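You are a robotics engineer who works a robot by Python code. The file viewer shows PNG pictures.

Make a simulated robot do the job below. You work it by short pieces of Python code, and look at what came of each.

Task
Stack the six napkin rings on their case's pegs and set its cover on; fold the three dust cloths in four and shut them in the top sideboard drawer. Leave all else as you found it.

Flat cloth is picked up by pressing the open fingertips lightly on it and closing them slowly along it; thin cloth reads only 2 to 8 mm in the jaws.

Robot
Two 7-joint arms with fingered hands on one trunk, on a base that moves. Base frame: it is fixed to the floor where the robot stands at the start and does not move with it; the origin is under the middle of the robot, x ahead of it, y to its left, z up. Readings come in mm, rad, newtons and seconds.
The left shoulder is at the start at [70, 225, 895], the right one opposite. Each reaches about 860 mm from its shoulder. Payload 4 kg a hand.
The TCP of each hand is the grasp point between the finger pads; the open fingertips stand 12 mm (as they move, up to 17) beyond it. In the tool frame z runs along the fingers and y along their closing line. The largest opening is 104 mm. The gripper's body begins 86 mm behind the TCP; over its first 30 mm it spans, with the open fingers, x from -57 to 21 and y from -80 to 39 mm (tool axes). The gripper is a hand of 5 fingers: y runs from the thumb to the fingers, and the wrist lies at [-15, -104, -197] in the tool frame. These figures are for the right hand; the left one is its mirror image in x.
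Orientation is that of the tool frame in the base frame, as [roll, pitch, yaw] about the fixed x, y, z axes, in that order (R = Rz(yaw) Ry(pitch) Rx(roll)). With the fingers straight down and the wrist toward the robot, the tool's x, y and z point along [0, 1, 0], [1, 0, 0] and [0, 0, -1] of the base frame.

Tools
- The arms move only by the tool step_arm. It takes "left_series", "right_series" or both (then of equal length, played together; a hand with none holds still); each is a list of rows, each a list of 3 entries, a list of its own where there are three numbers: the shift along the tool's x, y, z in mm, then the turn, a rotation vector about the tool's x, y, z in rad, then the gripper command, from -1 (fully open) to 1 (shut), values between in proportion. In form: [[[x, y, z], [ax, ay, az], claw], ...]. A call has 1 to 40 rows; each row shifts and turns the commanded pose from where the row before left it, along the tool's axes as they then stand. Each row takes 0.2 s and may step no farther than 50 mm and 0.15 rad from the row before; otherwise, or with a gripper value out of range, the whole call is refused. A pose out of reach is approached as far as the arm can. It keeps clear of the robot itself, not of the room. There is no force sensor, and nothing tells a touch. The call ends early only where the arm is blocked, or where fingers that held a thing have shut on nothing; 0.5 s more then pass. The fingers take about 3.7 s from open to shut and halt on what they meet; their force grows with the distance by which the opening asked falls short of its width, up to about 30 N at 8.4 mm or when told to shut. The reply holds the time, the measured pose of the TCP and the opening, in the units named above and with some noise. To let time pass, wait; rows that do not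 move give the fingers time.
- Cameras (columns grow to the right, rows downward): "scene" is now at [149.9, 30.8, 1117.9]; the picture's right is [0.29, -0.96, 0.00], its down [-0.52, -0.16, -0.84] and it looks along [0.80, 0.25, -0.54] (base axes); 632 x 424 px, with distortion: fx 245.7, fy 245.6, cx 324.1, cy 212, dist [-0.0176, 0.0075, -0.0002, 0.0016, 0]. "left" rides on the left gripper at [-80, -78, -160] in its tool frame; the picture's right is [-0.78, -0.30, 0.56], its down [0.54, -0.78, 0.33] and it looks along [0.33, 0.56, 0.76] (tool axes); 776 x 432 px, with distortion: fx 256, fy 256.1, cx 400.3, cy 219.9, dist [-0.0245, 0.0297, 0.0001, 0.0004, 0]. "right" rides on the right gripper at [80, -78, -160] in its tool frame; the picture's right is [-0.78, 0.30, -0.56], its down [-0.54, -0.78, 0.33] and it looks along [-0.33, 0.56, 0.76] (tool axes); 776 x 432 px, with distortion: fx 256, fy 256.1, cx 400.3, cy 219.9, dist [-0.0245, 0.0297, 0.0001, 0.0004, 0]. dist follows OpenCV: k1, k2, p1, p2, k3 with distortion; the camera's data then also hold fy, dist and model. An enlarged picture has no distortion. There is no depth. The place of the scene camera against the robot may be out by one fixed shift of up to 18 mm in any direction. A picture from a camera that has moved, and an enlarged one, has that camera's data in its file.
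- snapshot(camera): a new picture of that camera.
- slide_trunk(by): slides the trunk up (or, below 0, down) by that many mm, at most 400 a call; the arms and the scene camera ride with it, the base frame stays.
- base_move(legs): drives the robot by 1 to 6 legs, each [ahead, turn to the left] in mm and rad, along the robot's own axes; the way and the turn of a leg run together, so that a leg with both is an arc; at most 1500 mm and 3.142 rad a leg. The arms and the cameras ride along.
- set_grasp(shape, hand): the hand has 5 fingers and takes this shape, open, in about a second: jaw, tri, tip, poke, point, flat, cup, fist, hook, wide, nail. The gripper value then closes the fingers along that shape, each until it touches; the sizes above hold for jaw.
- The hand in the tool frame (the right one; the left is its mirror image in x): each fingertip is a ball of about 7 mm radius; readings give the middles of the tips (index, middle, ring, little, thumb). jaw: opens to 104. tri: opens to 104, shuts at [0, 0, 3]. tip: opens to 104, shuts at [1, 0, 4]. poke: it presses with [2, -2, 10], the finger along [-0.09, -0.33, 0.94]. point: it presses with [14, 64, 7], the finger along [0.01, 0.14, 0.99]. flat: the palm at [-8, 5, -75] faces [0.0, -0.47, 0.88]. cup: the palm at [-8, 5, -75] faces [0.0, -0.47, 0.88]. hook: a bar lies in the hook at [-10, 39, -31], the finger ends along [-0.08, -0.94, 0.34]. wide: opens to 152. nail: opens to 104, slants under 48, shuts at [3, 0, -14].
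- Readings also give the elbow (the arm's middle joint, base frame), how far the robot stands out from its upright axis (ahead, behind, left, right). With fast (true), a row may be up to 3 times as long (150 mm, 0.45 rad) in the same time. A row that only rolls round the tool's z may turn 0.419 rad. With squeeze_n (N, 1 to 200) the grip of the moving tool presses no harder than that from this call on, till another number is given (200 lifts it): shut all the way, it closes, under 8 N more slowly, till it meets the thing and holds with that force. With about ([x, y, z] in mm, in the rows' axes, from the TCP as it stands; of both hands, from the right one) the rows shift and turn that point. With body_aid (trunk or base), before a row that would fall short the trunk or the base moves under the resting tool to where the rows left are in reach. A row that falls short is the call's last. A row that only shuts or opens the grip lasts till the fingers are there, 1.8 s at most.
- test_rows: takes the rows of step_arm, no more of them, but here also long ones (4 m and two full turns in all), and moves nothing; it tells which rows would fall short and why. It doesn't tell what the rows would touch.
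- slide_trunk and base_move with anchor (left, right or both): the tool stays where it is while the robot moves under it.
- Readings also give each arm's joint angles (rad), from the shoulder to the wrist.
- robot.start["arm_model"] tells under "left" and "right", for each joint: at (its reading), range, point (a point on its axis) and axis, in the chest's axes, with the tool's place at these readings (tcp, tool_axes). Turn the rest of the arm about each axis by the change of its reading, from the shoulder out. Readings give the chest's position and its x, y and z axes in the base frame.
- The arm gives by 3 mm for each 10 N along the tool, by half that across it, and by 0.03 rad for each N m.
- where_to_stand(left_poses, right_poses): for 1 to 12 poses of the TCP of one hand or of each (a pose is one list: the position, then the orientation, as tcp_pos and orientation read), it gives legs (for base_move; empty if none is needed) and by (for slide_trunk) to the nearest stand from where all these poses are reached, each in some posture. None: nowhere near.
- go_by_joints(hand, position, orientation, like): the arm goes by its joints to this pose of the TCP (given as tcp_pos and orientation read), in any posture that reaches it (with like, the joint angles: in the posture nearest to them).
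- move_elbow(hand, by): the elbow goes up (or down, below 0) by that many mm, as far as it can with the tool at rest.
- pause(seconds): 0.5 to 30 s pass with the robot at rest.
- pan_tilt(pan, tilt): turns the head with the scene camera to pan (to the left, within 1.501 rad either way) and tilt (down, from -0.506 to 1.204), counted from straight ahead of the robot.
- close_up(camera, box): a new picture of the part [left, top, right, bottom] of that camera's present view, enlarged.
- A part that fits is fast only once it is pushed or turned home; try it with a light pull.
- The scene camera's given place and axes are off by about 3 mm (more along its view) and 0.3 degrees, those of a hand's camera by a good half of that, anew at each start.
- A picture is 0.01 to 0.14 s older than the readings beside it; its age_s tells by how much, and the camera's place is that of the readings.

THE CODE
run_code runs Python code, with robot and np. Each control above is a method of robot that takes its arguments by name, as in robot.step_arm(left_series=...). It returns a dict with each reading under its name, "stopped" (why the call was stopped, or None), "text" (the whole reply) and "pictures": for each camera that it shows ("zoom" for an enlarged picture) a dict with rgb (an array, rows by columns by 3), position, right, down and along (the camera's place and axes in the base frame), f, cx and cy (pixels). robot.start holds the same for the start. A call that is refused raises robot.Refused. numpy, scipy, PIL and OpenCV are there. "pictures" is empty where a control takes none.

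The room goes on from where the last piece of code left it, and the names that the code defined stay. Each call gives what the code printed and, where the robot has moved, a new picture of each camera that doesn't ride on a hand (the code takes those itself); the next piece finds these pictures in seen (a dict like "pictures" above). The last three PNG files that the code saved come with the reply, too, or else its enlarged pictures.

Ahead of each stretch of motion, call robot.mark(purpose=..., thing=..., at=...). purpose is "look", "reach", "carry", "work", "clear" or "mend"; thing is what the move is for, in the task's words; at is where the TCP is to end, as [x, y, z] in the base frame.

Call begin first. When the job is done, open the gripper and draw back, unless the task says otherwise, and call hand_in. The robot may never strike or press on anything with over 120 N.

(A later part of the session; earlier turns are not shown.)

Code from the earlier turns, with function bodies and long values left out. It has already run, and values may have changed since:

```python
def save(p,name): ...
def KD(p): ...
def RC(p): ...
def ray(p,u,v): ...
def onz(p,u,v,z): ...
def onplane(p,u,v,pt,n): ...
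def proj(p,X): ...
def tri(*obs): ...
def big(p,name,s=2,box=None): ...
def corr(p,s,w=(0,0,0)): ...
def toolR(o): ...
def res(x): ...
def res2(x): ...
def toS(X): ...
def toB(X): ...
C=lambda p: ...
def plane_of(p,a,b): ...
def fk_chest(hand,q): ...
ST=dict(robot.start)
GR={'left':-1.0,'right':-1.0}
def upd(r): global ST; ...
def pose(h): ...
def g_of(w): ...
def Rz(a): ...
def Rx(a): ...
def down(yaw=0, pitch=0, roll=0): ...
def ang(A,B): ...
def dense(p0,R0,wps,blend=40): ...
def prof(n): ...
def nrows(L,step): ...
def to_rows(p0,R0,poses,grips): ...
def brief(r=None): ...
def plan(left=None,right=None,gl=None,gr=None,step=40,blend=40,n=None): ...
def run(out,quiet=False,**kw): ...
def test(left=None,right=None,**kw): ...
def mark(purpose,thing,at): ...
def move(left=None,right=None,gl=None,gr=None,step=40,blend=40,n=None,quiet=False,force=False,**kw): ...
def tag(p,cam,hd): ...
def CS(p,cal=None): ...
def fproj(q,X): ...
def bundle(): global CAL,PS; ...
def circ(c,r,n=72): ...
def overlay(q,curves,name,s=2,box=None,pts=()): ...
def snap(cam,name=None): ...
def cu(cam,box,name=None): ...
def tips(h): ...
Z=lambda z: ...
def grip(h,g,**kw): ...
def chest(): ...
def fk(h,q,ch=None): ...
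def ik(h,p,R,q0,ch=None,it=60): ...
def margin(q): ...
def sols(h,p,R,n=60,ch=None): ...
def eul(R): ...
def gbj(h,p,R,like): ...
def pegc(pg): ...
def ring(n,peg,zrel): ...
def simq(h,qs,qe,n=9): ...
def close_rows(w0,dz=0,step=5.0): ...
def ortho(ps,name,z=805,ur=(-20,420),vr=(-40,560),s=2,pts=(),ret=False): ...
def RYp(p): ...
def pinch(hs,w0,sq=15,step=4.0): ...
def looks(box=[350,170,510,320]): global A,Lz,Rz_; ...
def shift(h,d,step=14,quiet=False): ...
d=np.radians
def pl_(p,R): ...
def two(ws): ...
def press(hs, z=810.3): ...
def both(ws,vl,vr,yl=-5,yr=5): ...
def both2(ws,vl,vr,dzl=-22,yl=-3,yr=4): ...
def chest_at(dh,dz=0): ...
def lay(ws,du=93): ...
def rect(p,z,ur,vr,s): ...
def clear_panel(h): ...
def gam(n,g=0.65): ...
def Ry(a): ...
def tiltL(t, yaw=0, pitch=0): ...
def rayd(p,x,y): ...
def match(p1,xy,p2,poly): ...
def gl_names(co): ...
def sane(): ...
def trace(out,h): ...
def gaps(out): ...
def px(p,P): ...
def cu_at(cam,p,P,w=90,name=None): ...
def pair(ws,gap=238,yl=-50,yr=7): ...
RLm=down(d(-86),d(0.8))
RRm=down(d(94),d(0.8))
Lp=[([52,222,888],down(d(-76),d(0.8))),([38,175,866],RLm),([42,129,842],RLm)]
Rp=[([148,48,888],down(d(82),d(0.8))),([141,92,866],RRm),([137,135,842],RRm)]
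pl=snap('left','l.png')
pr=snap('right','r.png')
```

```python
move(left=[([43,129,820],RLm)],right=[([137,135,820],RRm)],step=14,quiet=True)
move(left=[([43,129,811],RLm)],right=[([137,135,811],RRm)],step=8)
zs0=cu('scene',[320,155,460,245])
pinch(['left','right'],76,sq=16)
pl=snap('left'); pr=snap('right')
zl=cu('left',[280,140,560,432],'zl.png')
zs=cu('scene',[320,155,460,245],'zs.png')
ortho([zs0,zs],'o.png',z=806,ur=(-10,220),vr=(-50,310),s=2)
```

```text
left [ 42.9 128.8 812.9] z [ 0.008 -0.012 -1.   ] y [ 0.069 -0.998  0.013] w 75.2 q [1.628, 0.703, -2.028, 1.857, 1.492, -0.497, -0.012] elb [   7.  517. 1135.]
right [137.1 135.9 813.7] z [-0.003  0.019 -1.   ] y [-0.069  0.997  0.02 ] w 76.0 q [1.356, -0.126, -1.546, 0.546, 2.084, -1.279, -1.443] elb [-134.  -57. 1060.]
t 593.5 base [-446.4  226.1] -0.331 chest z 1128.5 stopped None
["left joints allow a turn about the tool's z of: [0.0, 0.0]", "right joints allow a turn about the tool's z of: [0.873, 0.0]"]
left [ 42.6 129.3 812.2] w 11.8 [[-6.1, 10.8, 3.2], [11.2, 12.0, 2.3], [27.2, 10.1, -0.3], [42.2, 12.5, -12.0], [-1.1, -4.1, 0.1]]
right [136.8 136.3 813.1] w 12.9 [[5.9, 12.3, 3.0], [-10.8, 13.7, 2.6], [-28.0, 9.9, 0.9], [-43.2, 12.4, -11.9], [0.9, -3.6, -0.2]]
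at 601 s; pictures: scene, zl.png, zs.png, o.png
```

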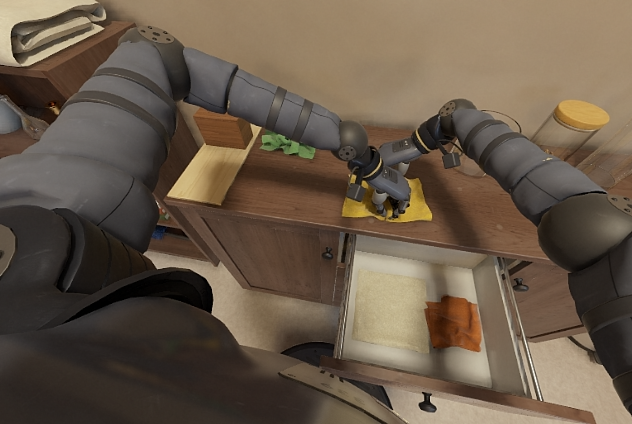

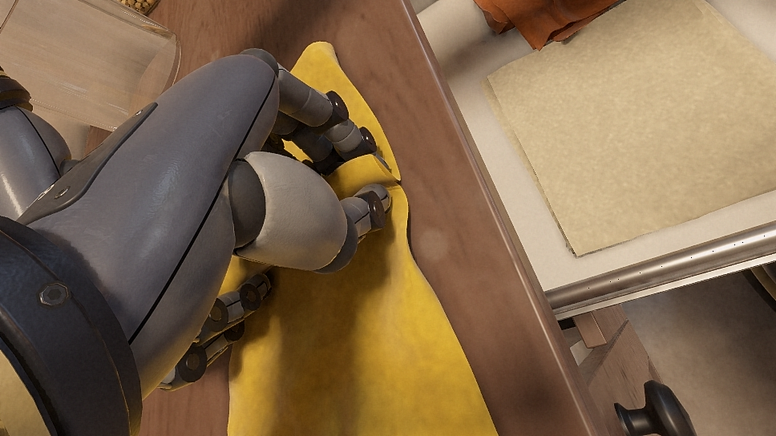

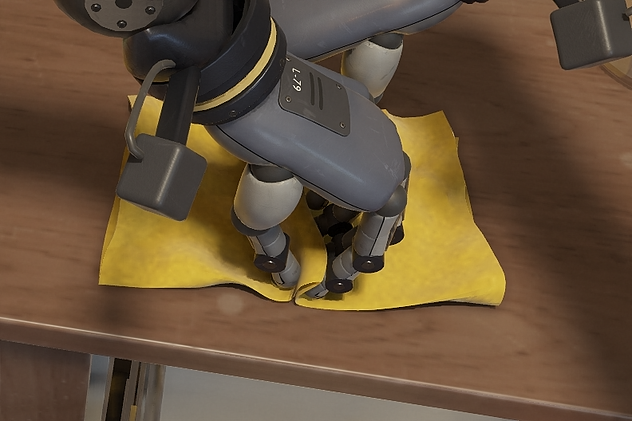

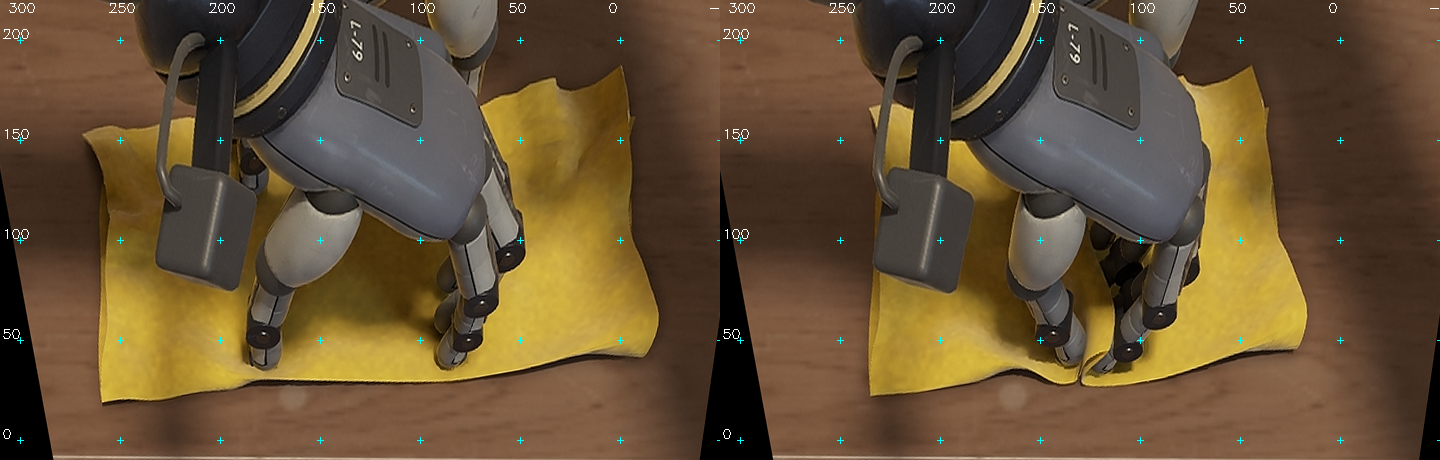

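```python
mark('work','yellow dust cloth',[85,140,960])
move(left=[([42,131,860],down(d(-88),d(0.8))),([36,140,960],down(d(-93),d(-6)))],right=[([136,135,860],down(d(92),d(0.8))),([130,140,960],down(d(90),d(6)))],step=20)
print(ST['left_width'],ST['right_width'])
pl=snap('left'); pr=snap('right'); ps=snap('scene')
zl=cu('left',[280,170,560,400],'zl.png'); zr=cu('right',[200,220,470,400],'zr.png')
zs=cu_at('scene',ps,[85,140,890],120,'zs.png')
```

```text
left [ 37.  139.9 959.2] z [ 0.003  0.101 -0.995] y [-0.052 -0.993 -0.101] w 6.5 q [1.89, 0.721, -1.854, 1.871, 1.906, -0.906, -0.239] elb [  -5.  525. 1203.]
right [131.  139.6 958.2] z [ 0.002  0.101 -0.995] y [0.002 0.995 0.101] w 5.3 q [1.557, 0.033, -1.468, 0.852, 2.166, -1.3, -1.157] elb [-138. -111. 1125.]
t 604.1 base [-446.4  226.1] -0.331 chest z 1126.9 stopped None
["left joints allow a turn about the tool's z of: [1.222, -2.793]", "right joints allow a turn about the tool's z of: [1.571, -0.349]"]
6.5 5.3
at 605 s; pictures: scene, zl.png, zr.png, zs.png
```

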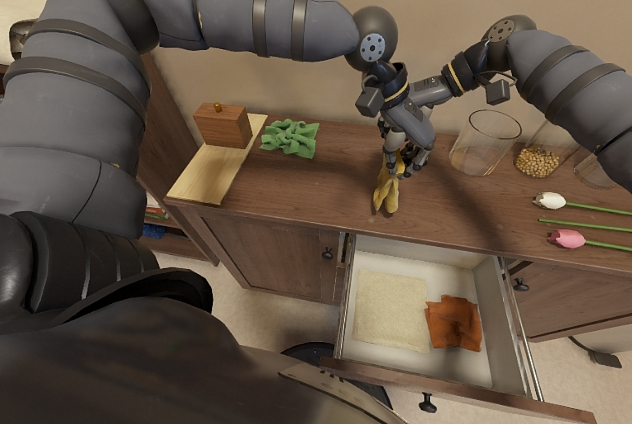

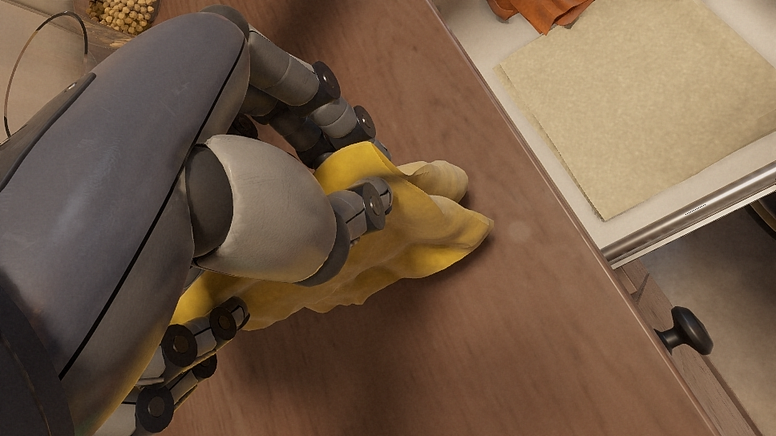

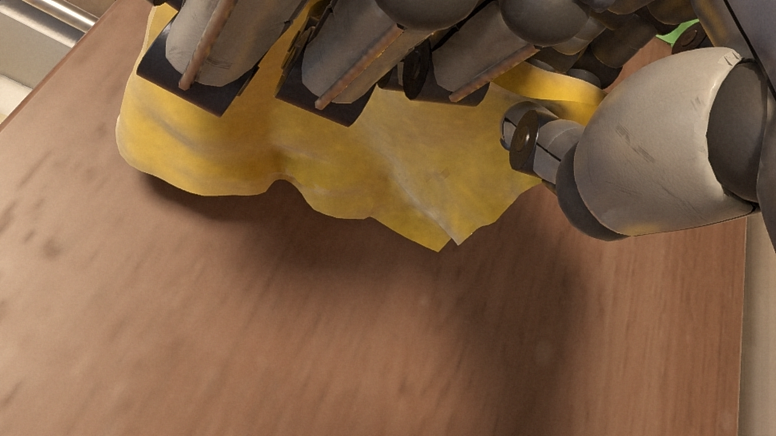

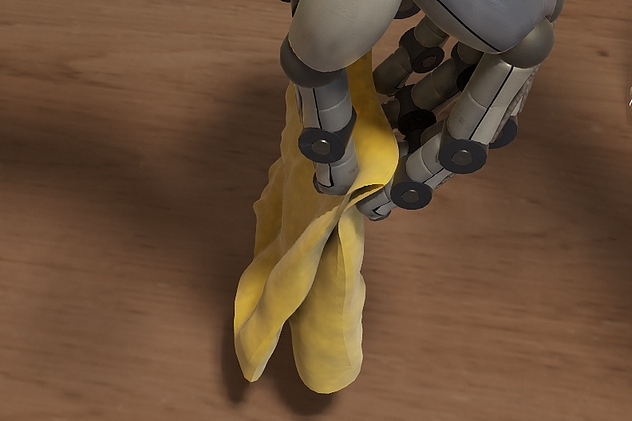

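```python
print('upper near',tri((CS(zl),492,222),(CS(zs),250,381)))
print('lower near',match(zl,(468,185),zs,[(295,365),(310,390),(335,392),(358,370)]))
c_,dv_=rayd(zr,440,250); print([ (c_+dv_*t).round() for t in (260,280,300,320)])
W=lay([(-75,142,955,-14),(-150,142,925,-24),(-172,142,850,-28),(-172,142,740,-30)],du=94)
W3=lay([(-172,142,705,-30),(-172,85,685,-30),(-172,45,645,-26),(-172,18,603,-20)],du=94)
test(left=W['left']+W3['left'],right=W['right']+W3['right'],step=40)
```

```text
upper near (array([ 26.432, 156.631, 842.64 ]), [0.5, 0.5])
lower near (array([ 28.4, 130.5, 839.5]), 0.0, array([310., 390.]))
[array([149., 117., 879.]), array([157., 123., 861.]), array([165., 128., 843.]), array([172., 133., 826.])]
17 every row is in reach
left fingertips at the last pose, as now bent (base frame): [[442.0, 98.0, 594.0], [457.0, 106.0, 596.0], [470.0, 116.0, 600.0], [486.0, 117.0, 610.0], [441.0, 112.0, 602.0]]
right fingertips at the last pose, as now bent (base frame): [[509.0, 165.0, 603.0], [524.0, 176.0, 604.0], [541.0, 181.0, 605.0], [555.0, 186.0, 617.0], [523.0, 156.0, 601.0]]
at 605 s; pictures: scene
```

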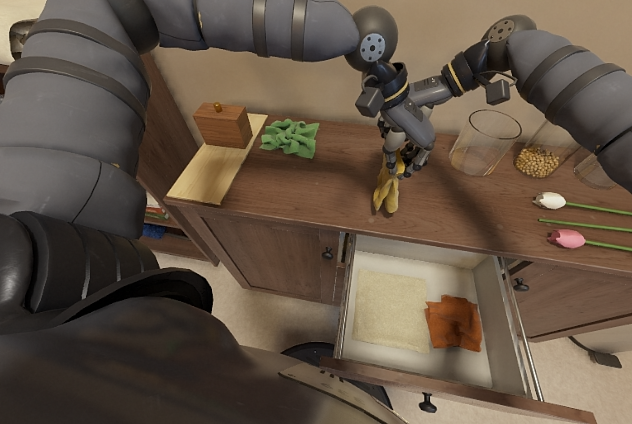

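```python
mark('carry','yellow dust cloth',[-172,18,603])
move(step=35,quiet=True,**lay([(-75,142,957,-14),(-152,142,934,-24),(-172,142,850,-28),(-172,142,745,-30)],du=94))
move(step=16,**lay([(-172,142,704,-30),(-172,100,690,-30),(-172,68,672,-29)],du=94))
print(ST['left_width'],ST['right_width'])
pl=snap('left'); pr=snap('right'); ps=snap('scene')
zl=cu('left',[280,170,560,432],'zl.png'); zr=cu('right',[120,170,470,432],'zr.png'); gam('zr.png',0.75)
zs=cu_at('scene',ps,[-125,100,620],90,'zs.png')
```

```text
left [-172.3   68.5  672.7] z [ 0.072  0.481 -0.874] y [-0.123 -0.865 -0.486] w 6.5 q [1.269, 0.037, -2.028, 1.728, 1.096, -1.061, 0.49] elb [ -13.  306. 1021.]
right [-78.7  65.5 673.3] z [-0.002  0.485 -0.874] y [0.002 0.874 0.485] w 5.3 q [0.766, 0.6, -1.379, 1.356, 2.281, -0.99, -1.784] elb [-320. -238.  926.]
t 611.5 base [-446.4  226.1] -0.331 chest z 1127.5 stopped None
["left joints allow a turn about the tool's z of: [1.396, -1.571]", "right joints allow a turn about the tool's z of: [1.571, -1.92]"]
6.5 5.3
at 611 s; pictures: scene, zl.png, zr.png, zs.png
```

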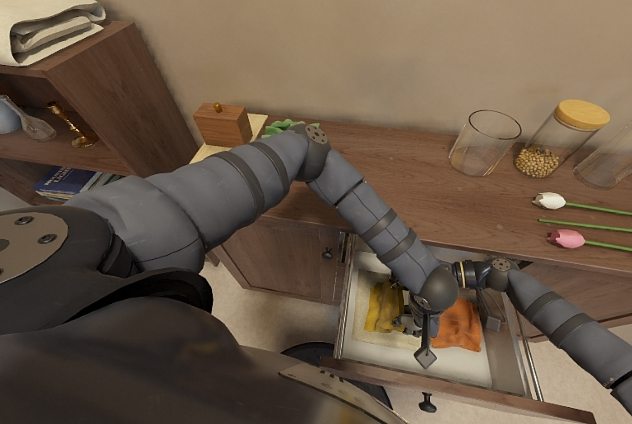

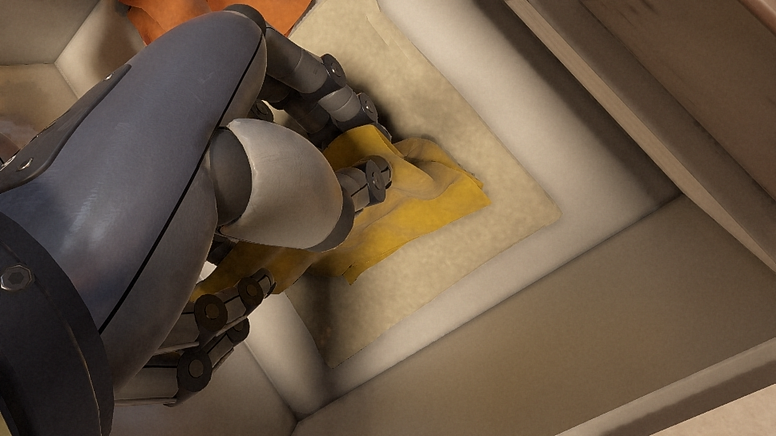

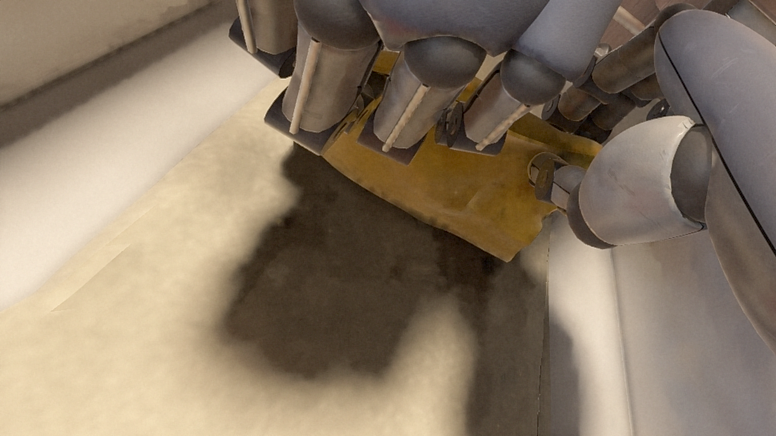

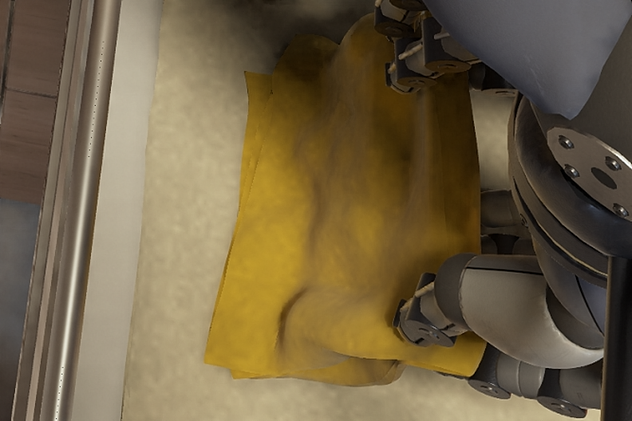

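```python
za=cu('scene',[362,272,398,302],'za.png'); gam('za.png',0.55)
zb=cu('right',[290,260,400,350],'zb.png'); gam('zb.png',0.5)
zc=cu('left',[380,230,500,360],'zc.png'); gam('zc.png',0.6)
```

```text
at 611 s; pictures: za.png, zb.png, zc.png
```

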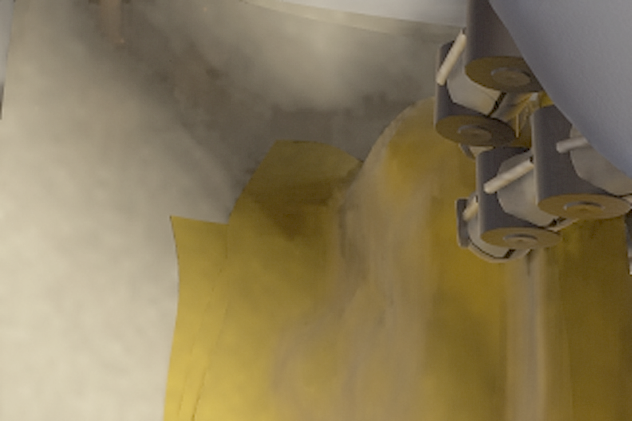

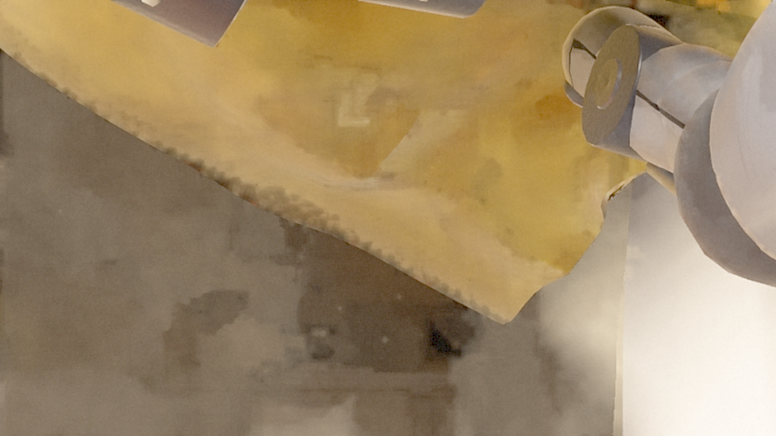

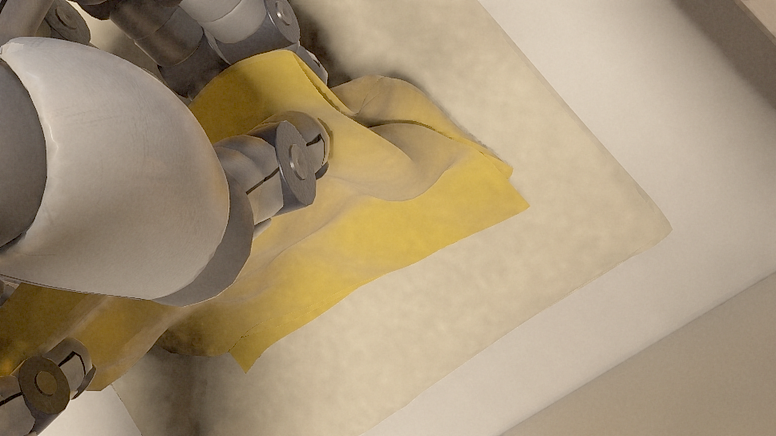

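```python
move(step=14,**lay([(-172,42,642,-26),(-172,16,604,-20)],du=94))
pl=snap('left'); pr=snap('right'); ps=snap('scene')
zl=cu('left',[280,170,560,432],'zl.png'); zr=cu('right',[200,170,470,400],'zr.png'); gam('zr.png',0.7)
zs=cu_at('scene',ps,[-125,70,600],90,'zs.png')
print(fk('right',ST['right_joint angles'])[2][5])
```

```text
left [-171.5   15.7  604.2] z [ 0.048  0.34  -0.939] y [-0.126 -0.931 -0.343] w 6.5 q [1.093, -0.021, -2.033, 1.47, 0.956, -0.852, 0.414] elb [-42. 297. 968.]
right [-78.1  13.8 603.6] z [ 0.003  0.339 -0.941] y [-0.001  0.941  0.339] w 5.3 q [0.763, 0.564, -1.431, 1.157, 2.211, -1.007, -1.883] elb [-315. -228.  920.]
t 613.6 base [-446.4  226.1] -0.331 chest z 1127.3 stopped None
["left joints allow a turn about the tool's z of: [1.222, -1.396]", "right joints allow a turn about the tool's z of: [1.571, -1.745]"]
[ -63.442 -151.687  753.819]
at 614 s; pictures: scene, zl.png, zr.png, zs.png
```

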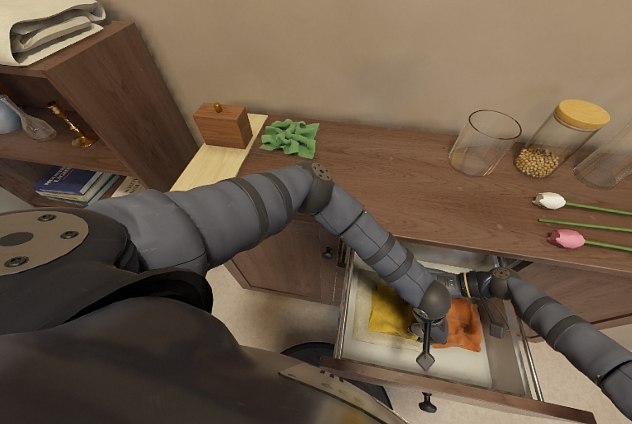

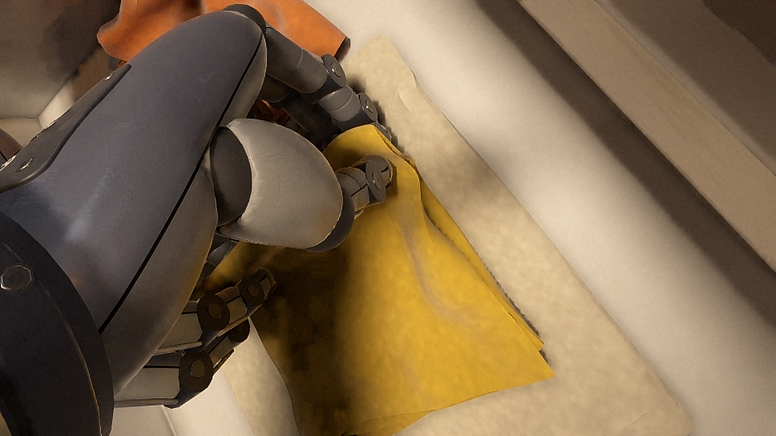

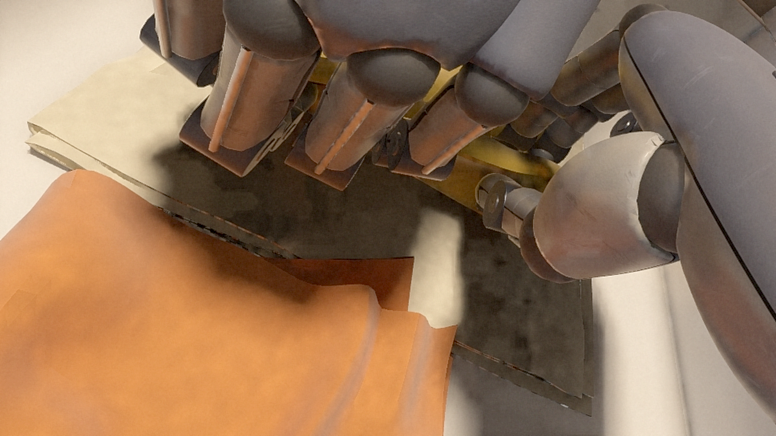

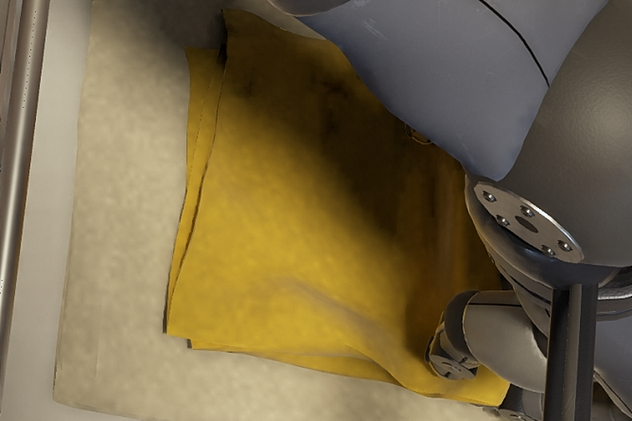

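```python
mark('clear','yellow dust cloth',[-172,-10,720])
run({'left_series':[[[0,0,0],[0,0,0],g_of(28)]],'right_series':[[[0,0,0],[0,0,0],g_of(28)]]},quiet=True)
GR['left']=GR['right']=g_of(28)
move(step=14,**lay([(-172,-2,630,-18),(-172,-16,662,-12)],du=94))
pl=snap('left'); pr=snap('right'); ps=snap('scene')
zl=cu('left',[280,170,600,432],'zl.png'); zr=cu('right',[200,170,470,400],'zr.png'); gam('zr.png',0.7)
zs=cu_at('scene',ps,[-125,60,600],90,'zs.png')
```

```text
left [-171.7  -16.   662. ] z [ 0.024  0.205 -0.979] y [-0.138 -0.969 -0.206] w 30.0 q [1.148, 0.028, -1.939, 1.593, 0.923, -0.827, 0.447] elb [-28. 308. 987.]
right [-77.7 -17.7 662.2] z [-0.     0.215 -0.977] y [-0.     0.977  0.215] w 31.2 q [0.911, 0.71, -1.501, 1.415, 2.089, -0.96, -1.632] elb [-321. -269.  968.]
t 616.7 base [-446.4  226.1] -0.331 chest z 1128.6 stopped None
["left joints allow a turn about the tool's z of: [1.222, -1.396]", "right joints allow a turn about the tool's z of: [0.698, -2.094]"]
at 617 s; pictures: scene, zl.png, zr.png, zs.png
```

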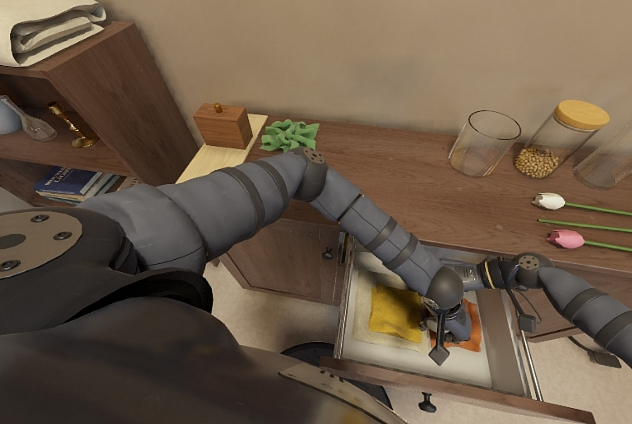

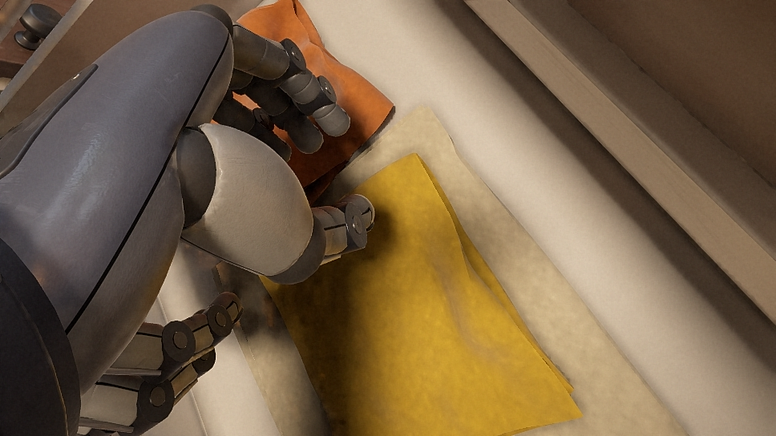

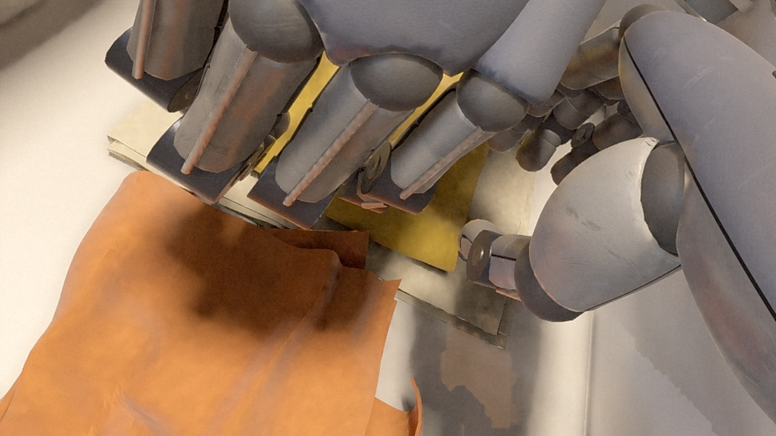

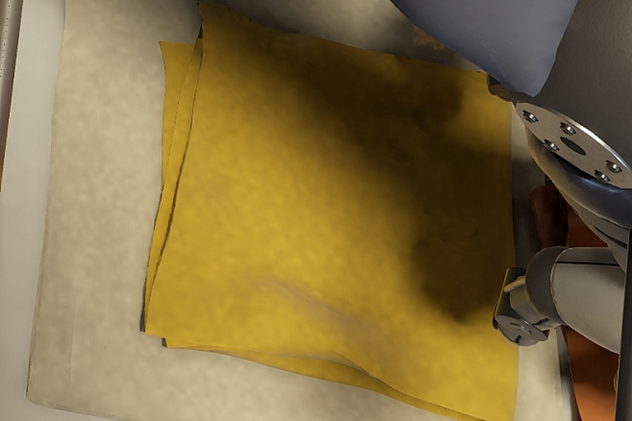

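```python
za=cu('right',[280,280,390,400],'za.png'); gam('za.png',0.7)
zb=cu('left',[380,200,470,290],'zb.png'); gam('zb.png',0.6)
pr=snap('right')
ortho([pr],'o.png',z=585,ur=(-210,-20),vr=(-180,20),s=4); gam('o.png',0.8)
```

```text
at 617 s; pictures: za.png, zb.png, o.png
```

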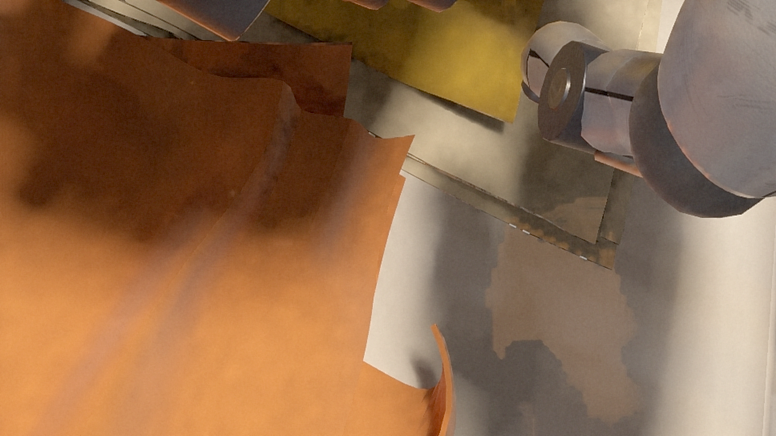

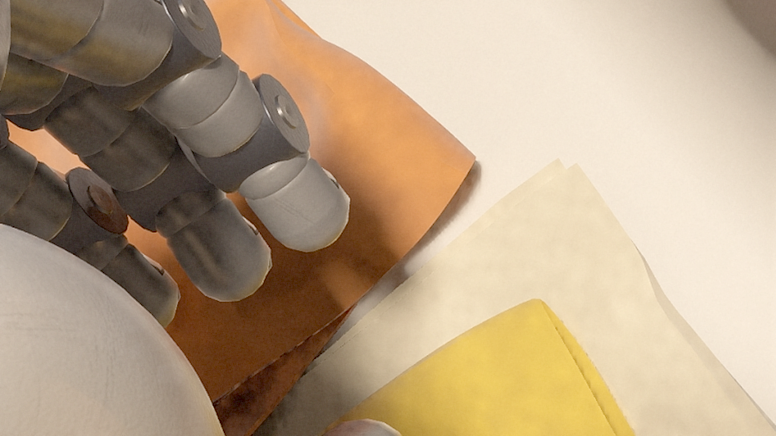

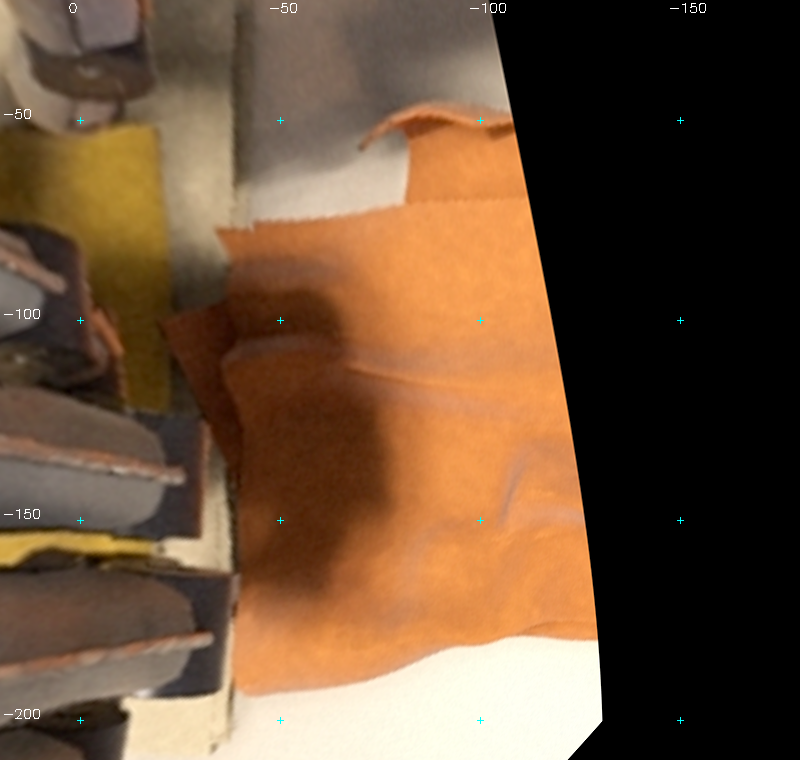

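```python
sane()
mark('mend','orange dust cloth',[-54,-86,592])
Rp=[([-80,-45,770],down(d(88),d(12))),([-62,-110,885],down(d(70),d(25))),([10,-130,990],tiltL(50,20,10)),([60,-120,1030],tiltL(68,3))]
Lp=[([-172,-14,690],down(d(-96),d(-8))),([-165,-10,705],down(d(-80),d(-3))),([-115,-45,690],down(d(-42),d(0))),([-66,-82,648],down(d(-12),d(0.8)))]
out=plan(left=Lp,right=Rp,step=30); gaps(out)
PL,RsL=trace(out,'left'); PR,RsR=trace(out,'right')
for i in range(0,len(PL),2): print(PL[i].round(),PR[i].round(),(PL[i]+RsL[i]@np.array([-80,-78,-160])).round())
test(left=Lp,right=Rp,step=30)
```

```text
tcp gap [ 94.  95. 100. 111. 129. 150. 173. 198. 218. 232. 241. 249. 258. 267. 275. 284. 293. 304. 314. 326. 338. 350. 363. 375. 388. 399. 404.]
cam gap [194. 203. 209. 218. 230. 245. 259. 270. 276. 280. 280. 280. 281. 282. 284. 287. 290. 295. 301. 308. 316. 330. 346. 361. 375. 387. 392.]
[-172.  -16.  669.] [-78. -20. 672.] [-244.   41.  841.]
[-171.  -13.  693.] [-79. -34. 725.] [-248.   49.  861.]
[-168.  -12.  699.] [-78. -52. 781.] [-252.   47.  865.]
[-163.  -12.  703.] [-70. -80. 832.] [-254.   42.  867.]
[-155.  -17.  702.] [ -62. -105.  878.] [-253.   27.  865.]
[-146.  -23.  699.] [ -51. -113.  902.] [-250.   10.  861.]
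[-137.  -30.  697.] [ -39. -116.  919.] [-244.   -8.  858.]
[-128.  -36.  694.] [ -27. -120.  936.] [-238.  -27.  854.]
[-118.  -43.  690.] [ -15. -123.  953.] [-229.  -46.  850.]
[-107.  -51.  683.] [  -3. -126.  970.] [-218.  -67.  843.]
[-96. -59. 674.] [   9. -129.  987.] [-205.  -89.  833.]
[-84. -68. 664.] [  27. -127. 1004.] [-189. -110.  823.]
[-73. -77. 654.] [  48. -122. 1020.] [-172. -131.  813.]
[-66. -82. 648.] [  60. -120. 1030.] [-161. -144.  807.]
27 every row is in reach
left fingertips at the last pose, as now bent (base frame): [[611.0, 90.0, 644.0], [604.0, 106.0, 644.0], [598.0, 121.0, 648.0], [594.0, 135.0, 660.0], [569.0, 79.0, 644.0]]
right fingertips at the last pose, as now bent (base frame): [[727.0, 148.0, 1035.0], [731.0, 143.0, 1020.0], [738.0, 135.0, 1005.0], [749.0, 123.0, 996.0], [694.0, 119.0, 1028.0]]
at 617 s; pictures: scene
```

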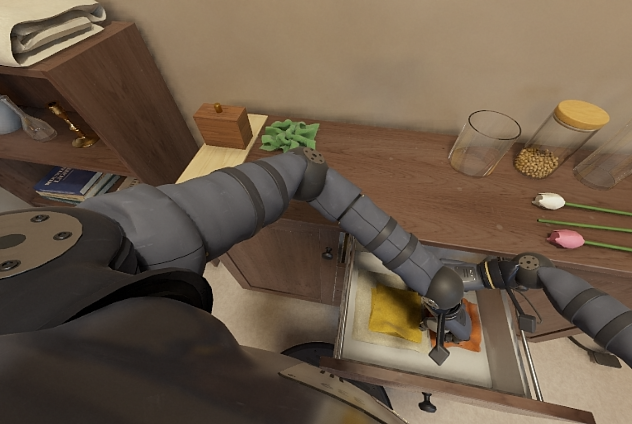

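```python
zr_old=za
move(left=Lp,right=Rp,gl=g_of(30),gr=g_of(24),step=30)
pl=snap('left','l.png'); ps=snap('scene')
zl=cu_at('left',pl,[-55,-95,588],150,'zl.png'); gam('zl.png',0.7)
zs=cu_at('scene',ps,[-55,-95,588],50,'zs.png'); gam('zs.png',0.8)
print(fk('left',ST['left_joint angles'])[2][[3,5]])
```

```text
left [-66.6 -81.6 647.9] z [ 0.014 -0.001 -1.   ] y [ 0.978 -0.207  0.014] w 31.5 q [0.763, -0.211, -1.55, 1.162, 0.101, -1.452, 1.627] elb [-128.  258.  898.]
right [  60.7 -118.4 1030.1] z [ 0.001  0.925 -0.379] y [0.999 0.017 0.044] w 23.9 q [1.264, 0.965, -1.236, 1.44, 2.527, -0.846, 0.061] elb [-353. -322. 1073.]
t 622.6 base [-446.4  226.1] -0.331 chest z 1128.1 stopped None
["left joints allow a turn about the tool's z of: [1.396, 0.0]", "right joints allow a turn about the tool's z of: [2.269, -1.571]"]
[[-127.577  257.795  898.263]
 [-168.641  -45.333  843.963]]
at 623 s; pictures: scene, l.png, zl.png, zs.png
```

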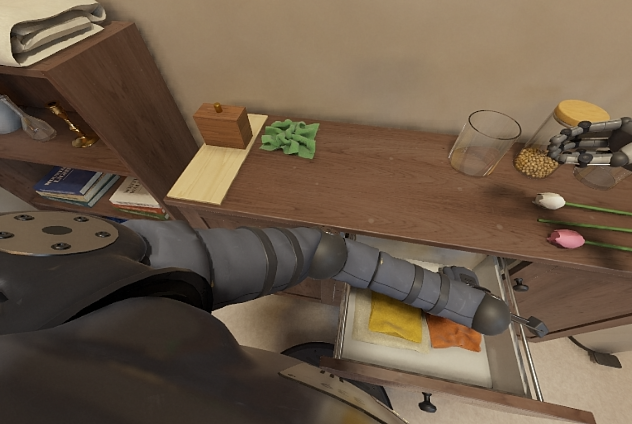

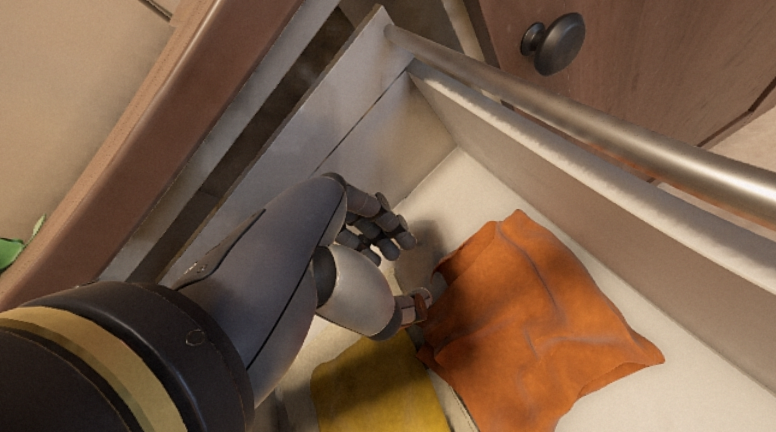

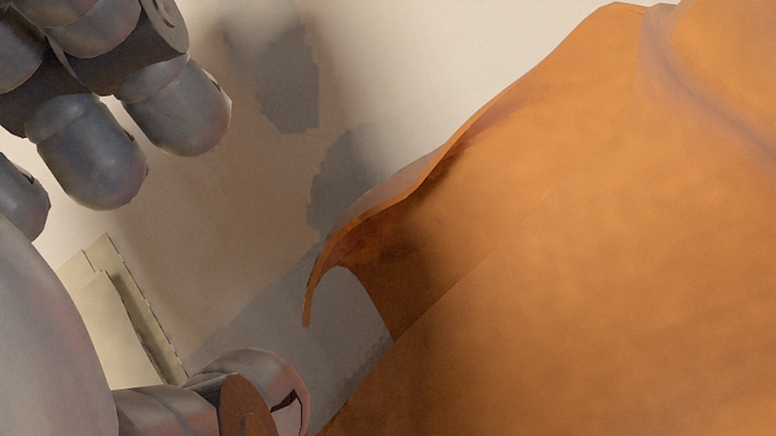

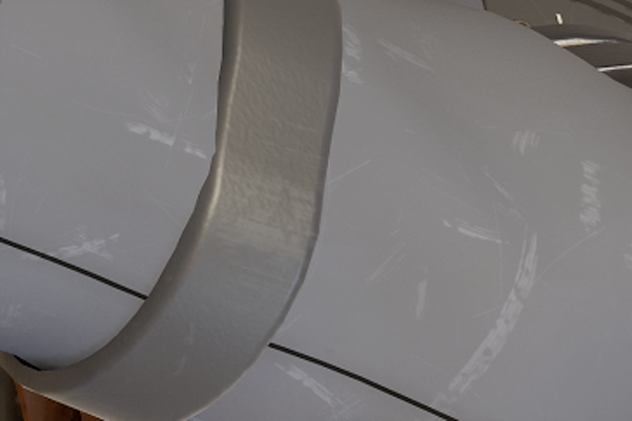

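```python
print('tip',tri((CS(zl),306,326),(CS(zr_old),434,324)))
eg=[(306,326),(312,280),(330,240),(360,215),(410,190),(440,155),(480,110),(540,60)]
for xy in ((441,340),(449,370),(451,400),(449,432)): print(xy,match(zr_old,xy,zl,eg))
print('base',tri((CS(zl),340,265),(CS(zr_old),420,388)))
print('top far edge', onz(CS(zl),395,340,580), onz(CS(zl),500,245,582))
print(tips('left'))
```

```text
tip (array([-60.021, -71.334, 590.06 ]), [0.9, 0.9])
(441, 340) (array([-31. , -60.1, 537.2]), 0.1, array([311., 290.]))
(449, 370) (array([ -0.5, -54.1, 485.7]), 0.0, array([326., 250.]))
(451, 400) (array([-42. , -79.7, 572.6]), 0.6, array([330., 240.]))
(449, 432) (array([-77.3, -98.4, 643.5]), 0.8, array([330., 240.]))
base (array([-54.804, -82.002, 584.932]), [0.7, 0.7])
top far edge [-69.663 -81.14  580.   ] [ -69.635 -107.21   582.   ]
[[-45.924 -91.429 643.791]
 [-43.405 -75.609 644.312]
 [-38.317 -59.011 648.268]
 [-34.815 -45.057 660.006]
 [-89.389 -76.932 645.183]]
at 623 s; pictures: none, as the robot has not moved
```

```python
Rc=down(d(-10),d(0.8))
move(left=[([-45,-90,615],Rc),([-45,-90,596],Rc)],gl=g_of(21),step=18,quiet=True)
move(left=[([-45,-90,585],Rc)],step=6)
print(tips('left'))
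zl=cu('left',[340,200,500,320],'zl.png'); gam('zl.png',0.6)
```

```text
Traceback (most recent call last):
  File "code248", line 2, in <module>
    move(left=[([-45,-90,615],Rc),([-45,-90,596],Rc)],gl=g_of(21),step=18,quiet=True)
    ~~~~^^^^^^^^^^^^^^^^^^^^^^^^^^^^^^^^^^^^^^^^^^^^^^^^^^^^^^^^^^^^^^^^^^^^^^^^^^^^^
  File "code10", line 5, in move
    if 'fall short' in t and not force: raise RuntimeError(t)
                                        ^^^^^^^^^^^^^^^^^^^^^
RuntimeError: left hand would fall short: row 3, 5 (row 3: the arm would meet the robot's body; short by 17.0 mm and 0.017 rad; the last pose is in reach with the trunk moved by -50.0 mm; with body_aid the robot looks for a place from which the rows are in reach)
left fingertips at the last pose, as now bent (base frame): [[634.0, 97.0, 592.0], [627.0, 112.0, 592.0], [620.0, 128.0, 596.0], [615.0, 141.0, 608.0], [591.0, 83.0, 592.0]]
at 623 s; pictures: scene
```

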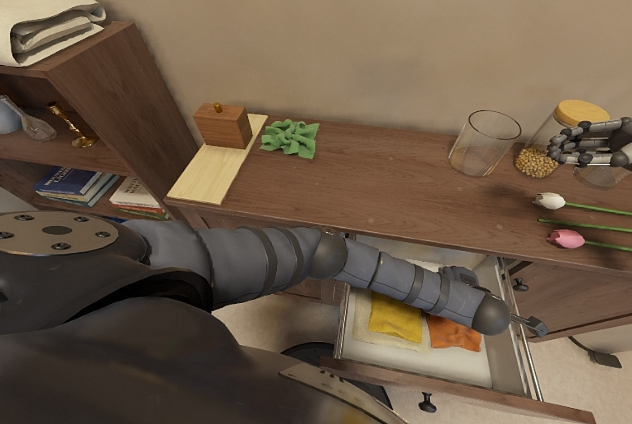

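```python
for t_,yw in ((-8,-15),(-8,-22),(0,-28),(-12,-15)):
    Rc=tiltL(t_,yw,0.8)
    print(t_,yw); test(left=[([-45,-90,615],Rc),([-45,-90,585],Rc)],step=15)
```

```text
-8 -15
7 every row is in reach
left fingertips at the last pose, as now bent (base frame): [[634.0, 95.0, 582.0], [629.0, 111.0, 580.0], [623.0, 127.0, 582.0], [618.0, 142.0, 592.0], [590.0, 85.0, 580.0]]
-8 -22
9 every row is in reach
left fingertips at the last pose, as now bent (base frame): [[635.0, 92.0, 583.0], [631.0, 108.0, 581.0], [628.0, 125.0, 582.0], [624.0, 140.0, 592.0], [590.0, 87.0, 580.0]]
0 -28
10 every row is in reach
left fingertips at the last pose, as now bent (base frame): [[634.0, 90.0, 581.0], [632.0, 107.0, 581.0], [631.0, 124.0, 585.0], [630.0, 138.0, 597.0], [589.0, 90.0, 581.0]]
-12 -15
9 every row is in reach
left fingertips at the last pose, as now bent (base frame): [[635.0, 95.0, 583.0], [629.0, 110.0, 580.0], [624.0, 127.0, 581.0], [618.0, 142.0, 590.0], [590.0, 84.0, 580.0]]
at 623 s; pictures: scene
```

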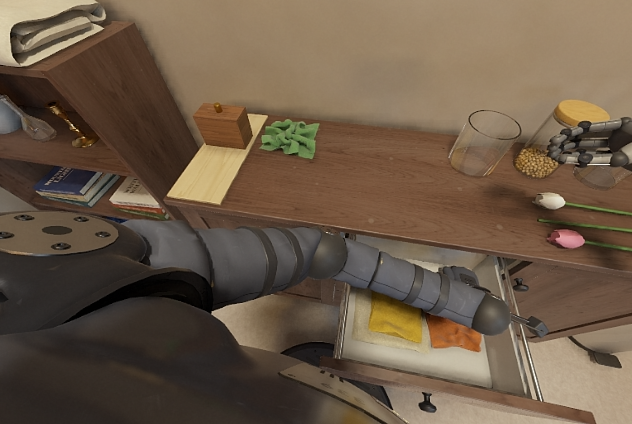

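```python
Rc=tiltL(-8,-15,0.8)
move(left=[([-45,-90,615],Rc),([-45,-90,598],Rc)],gl=g_of(21),step=18,quiet=True)
move(left=[([-45,-90,586],Rc)],step=6)
print(tips('left'))
zl=cu('left',[340,200,500,320],'zl.png'); gam('zl.png',0.6)
```

```text
left [-45.6 -90.  588.8] z [ 0.013 -0.146 -0.989] y [ 0.966 -0.255  0.05 ] w 21.7 q [0.709, -0.183, -1.592, 0.991, 0.007, -1.11, 1.728] elb [-135.  271.  885.]
right [  60.  -117.9 1030.4] z [ 0.001  0.925 -0.381] y [0.999 0.017 0.045] w 23.9 q [1.262, 0.967, -1.236, 1.44, 2.527, -0.845, 0.058] elb [-354. -322. 1073.]
t 625.0 base [-446.4  226.1] -0.331 chest z 1128.5 stopped None
["left joints allow a turn about the tool's z of: [1.92, 0.0]"]
[[ -30.545 -100.437  586.385]
 [ -25.364  -84.319  584.581]
 [ -21.514  -67.411  586.485]
 [ -14.816  -53.549  595.85 ]
 [ -63.924  -85.873  585.323]]
at 625 s; pictures: scene, zl.png
```

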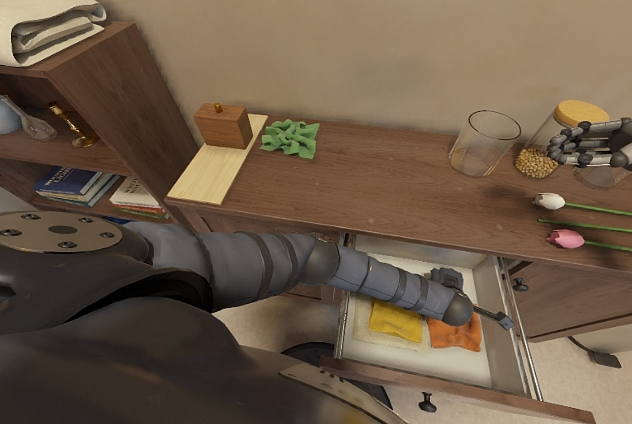

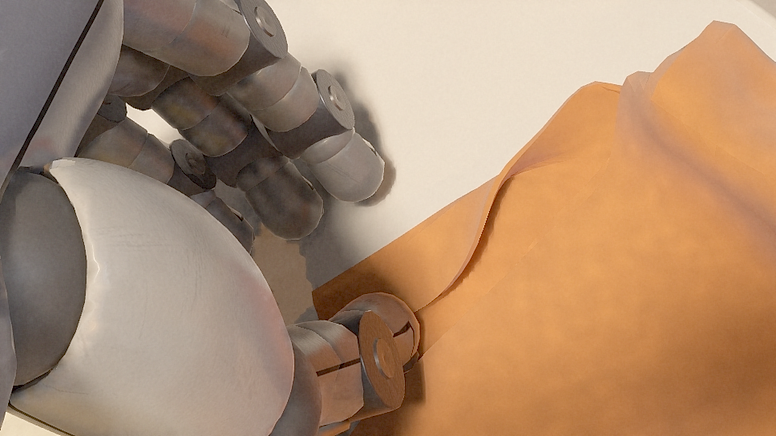

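```python
pinch(['left'],21,sq=16)
zl=cu('left',[340,200,500,320],'zl.png'); gam('zl.png',0.6)
```

```text
left [-44.6 -90.3 588.3] w 0.0 [[-11.5, -0.8, 3.4], [10.6, -0.9, 2.6], [28.2, -1.2, 0.0], [41.8, 1.9, -11.9], [-0.1, 3.2, 1.5]]
at 627 s; pictures: scene, zl.png
```

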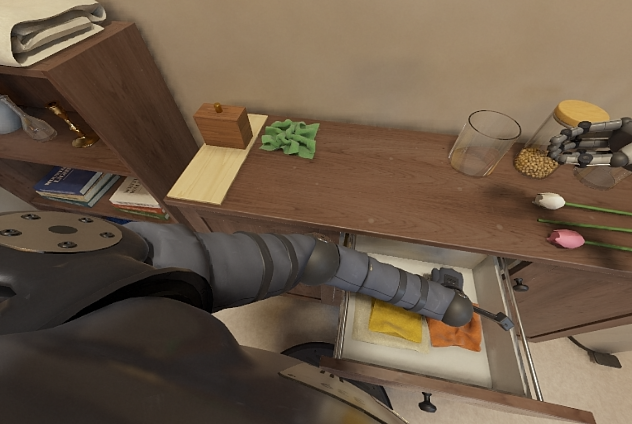

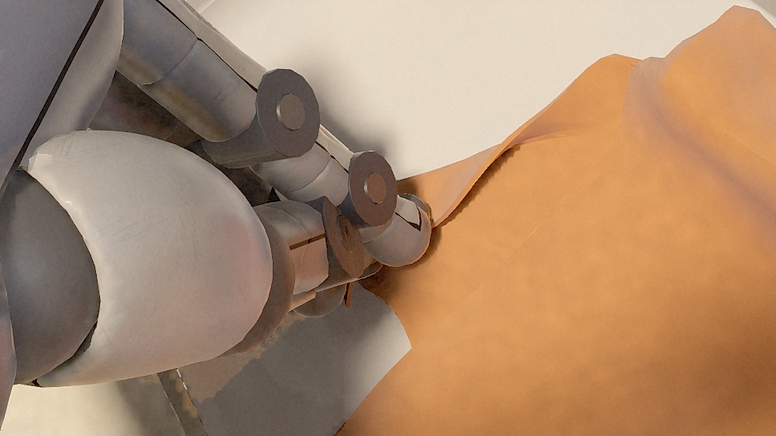

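```python
move(left=[([-50,-88,615],Rc)],step=10)
print(ST['left_width'],ST['left_fingertips'])
zl=cu('left',[340,200,540,350],'zl.png'); gam('zl.png',0.6)
```

```text
left [-49.5 -87.9 612.7] z [ 0.012 -0.144 -0.99 ] y [ 0.966 -0.255  0.049] w 0.0 q [0.724, -0.147, -1.569, 1.112, 0.023, -1.197, 1.7] elb [-127.  279.  886.]
right [  60.4 -118.4 1030.2] z [ 0.001  0.925 -0.381] y [0.999 0.017 0.045] w 23.9 q [1.264, 0.967, -1.236, 1.443, 2.525, -0.845, 0.059] elb [-354. -322. 1073.]
t 628.7 base [-446.4  226.1] -0.331 chest z 1128.3 stopped None
["left joints allow a turn about the tool's z of: [1.571, -0.175]"]
0.0 [[-7.6, 1.8, 3.5], [10.8, -0.5, 2.1], [27.6, 3.3, -0.2], [41.9, 5.0, -12.6], [1.6, 3.4, -0.1]]
at 629 s; pictures: scene, zl.png
```

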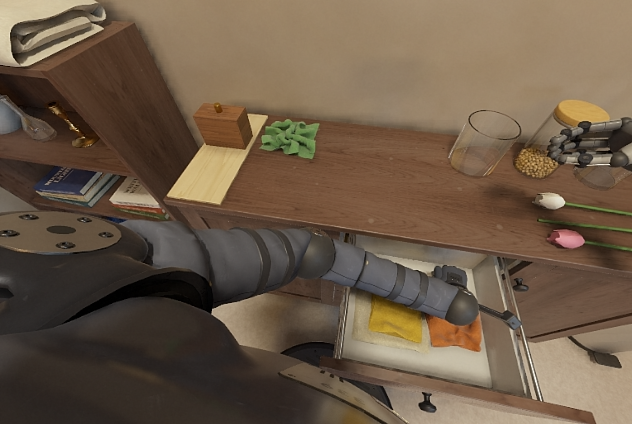

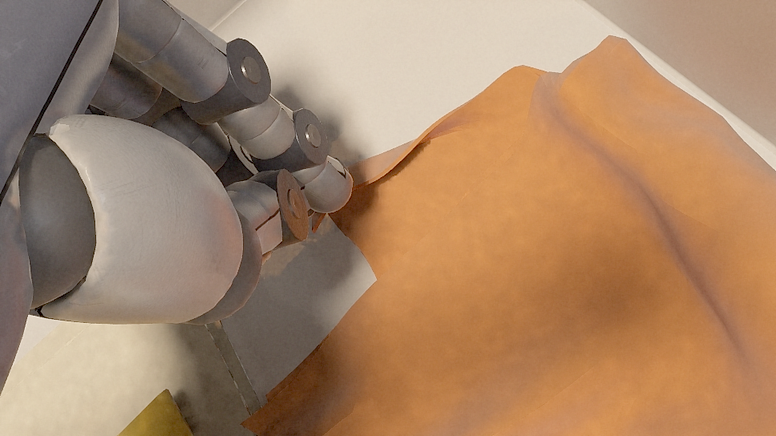

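```python
move(left=[([-52,-92,628],Rc)],gl=g_of(44),step=10,n=4)
zl=cu('left',[340,180,560,360],'zl.png'); gam('zl.png',0.6)
ortho([zl],'o.png',z=579,ur=(-130,0),vr=(-180,-20),s=5); gam('o.png',0.7)
```

```text
left [-52.6 -92.4 628. ] z [ 0.011 -0.136 -0.991] y [ 0.967 -0.25   0.045] w 41.4 q [0.737, -0.157, -1.553, 1.143, 0.037, -1.248, 1.681] elb [-125.  276.  889.]
right [  60.4 -118.4 1030.1] z [ 0.001  0.925 -0.381] y [0.999 0.017 0.045] w 23.9 q [1.264, 0.967, -1.236, 1.443, 2.525, -0.845, 0.059] elb [-354. -322. 1073.]
t 630.3 base [-446.4  226.1] -0.331 chest z 1128.3 stopped None
["left joints allow a turn about the tool's z of: [1.571, -0.175]"]
at 630 s; pictures: scene, zl.png, o.png
```

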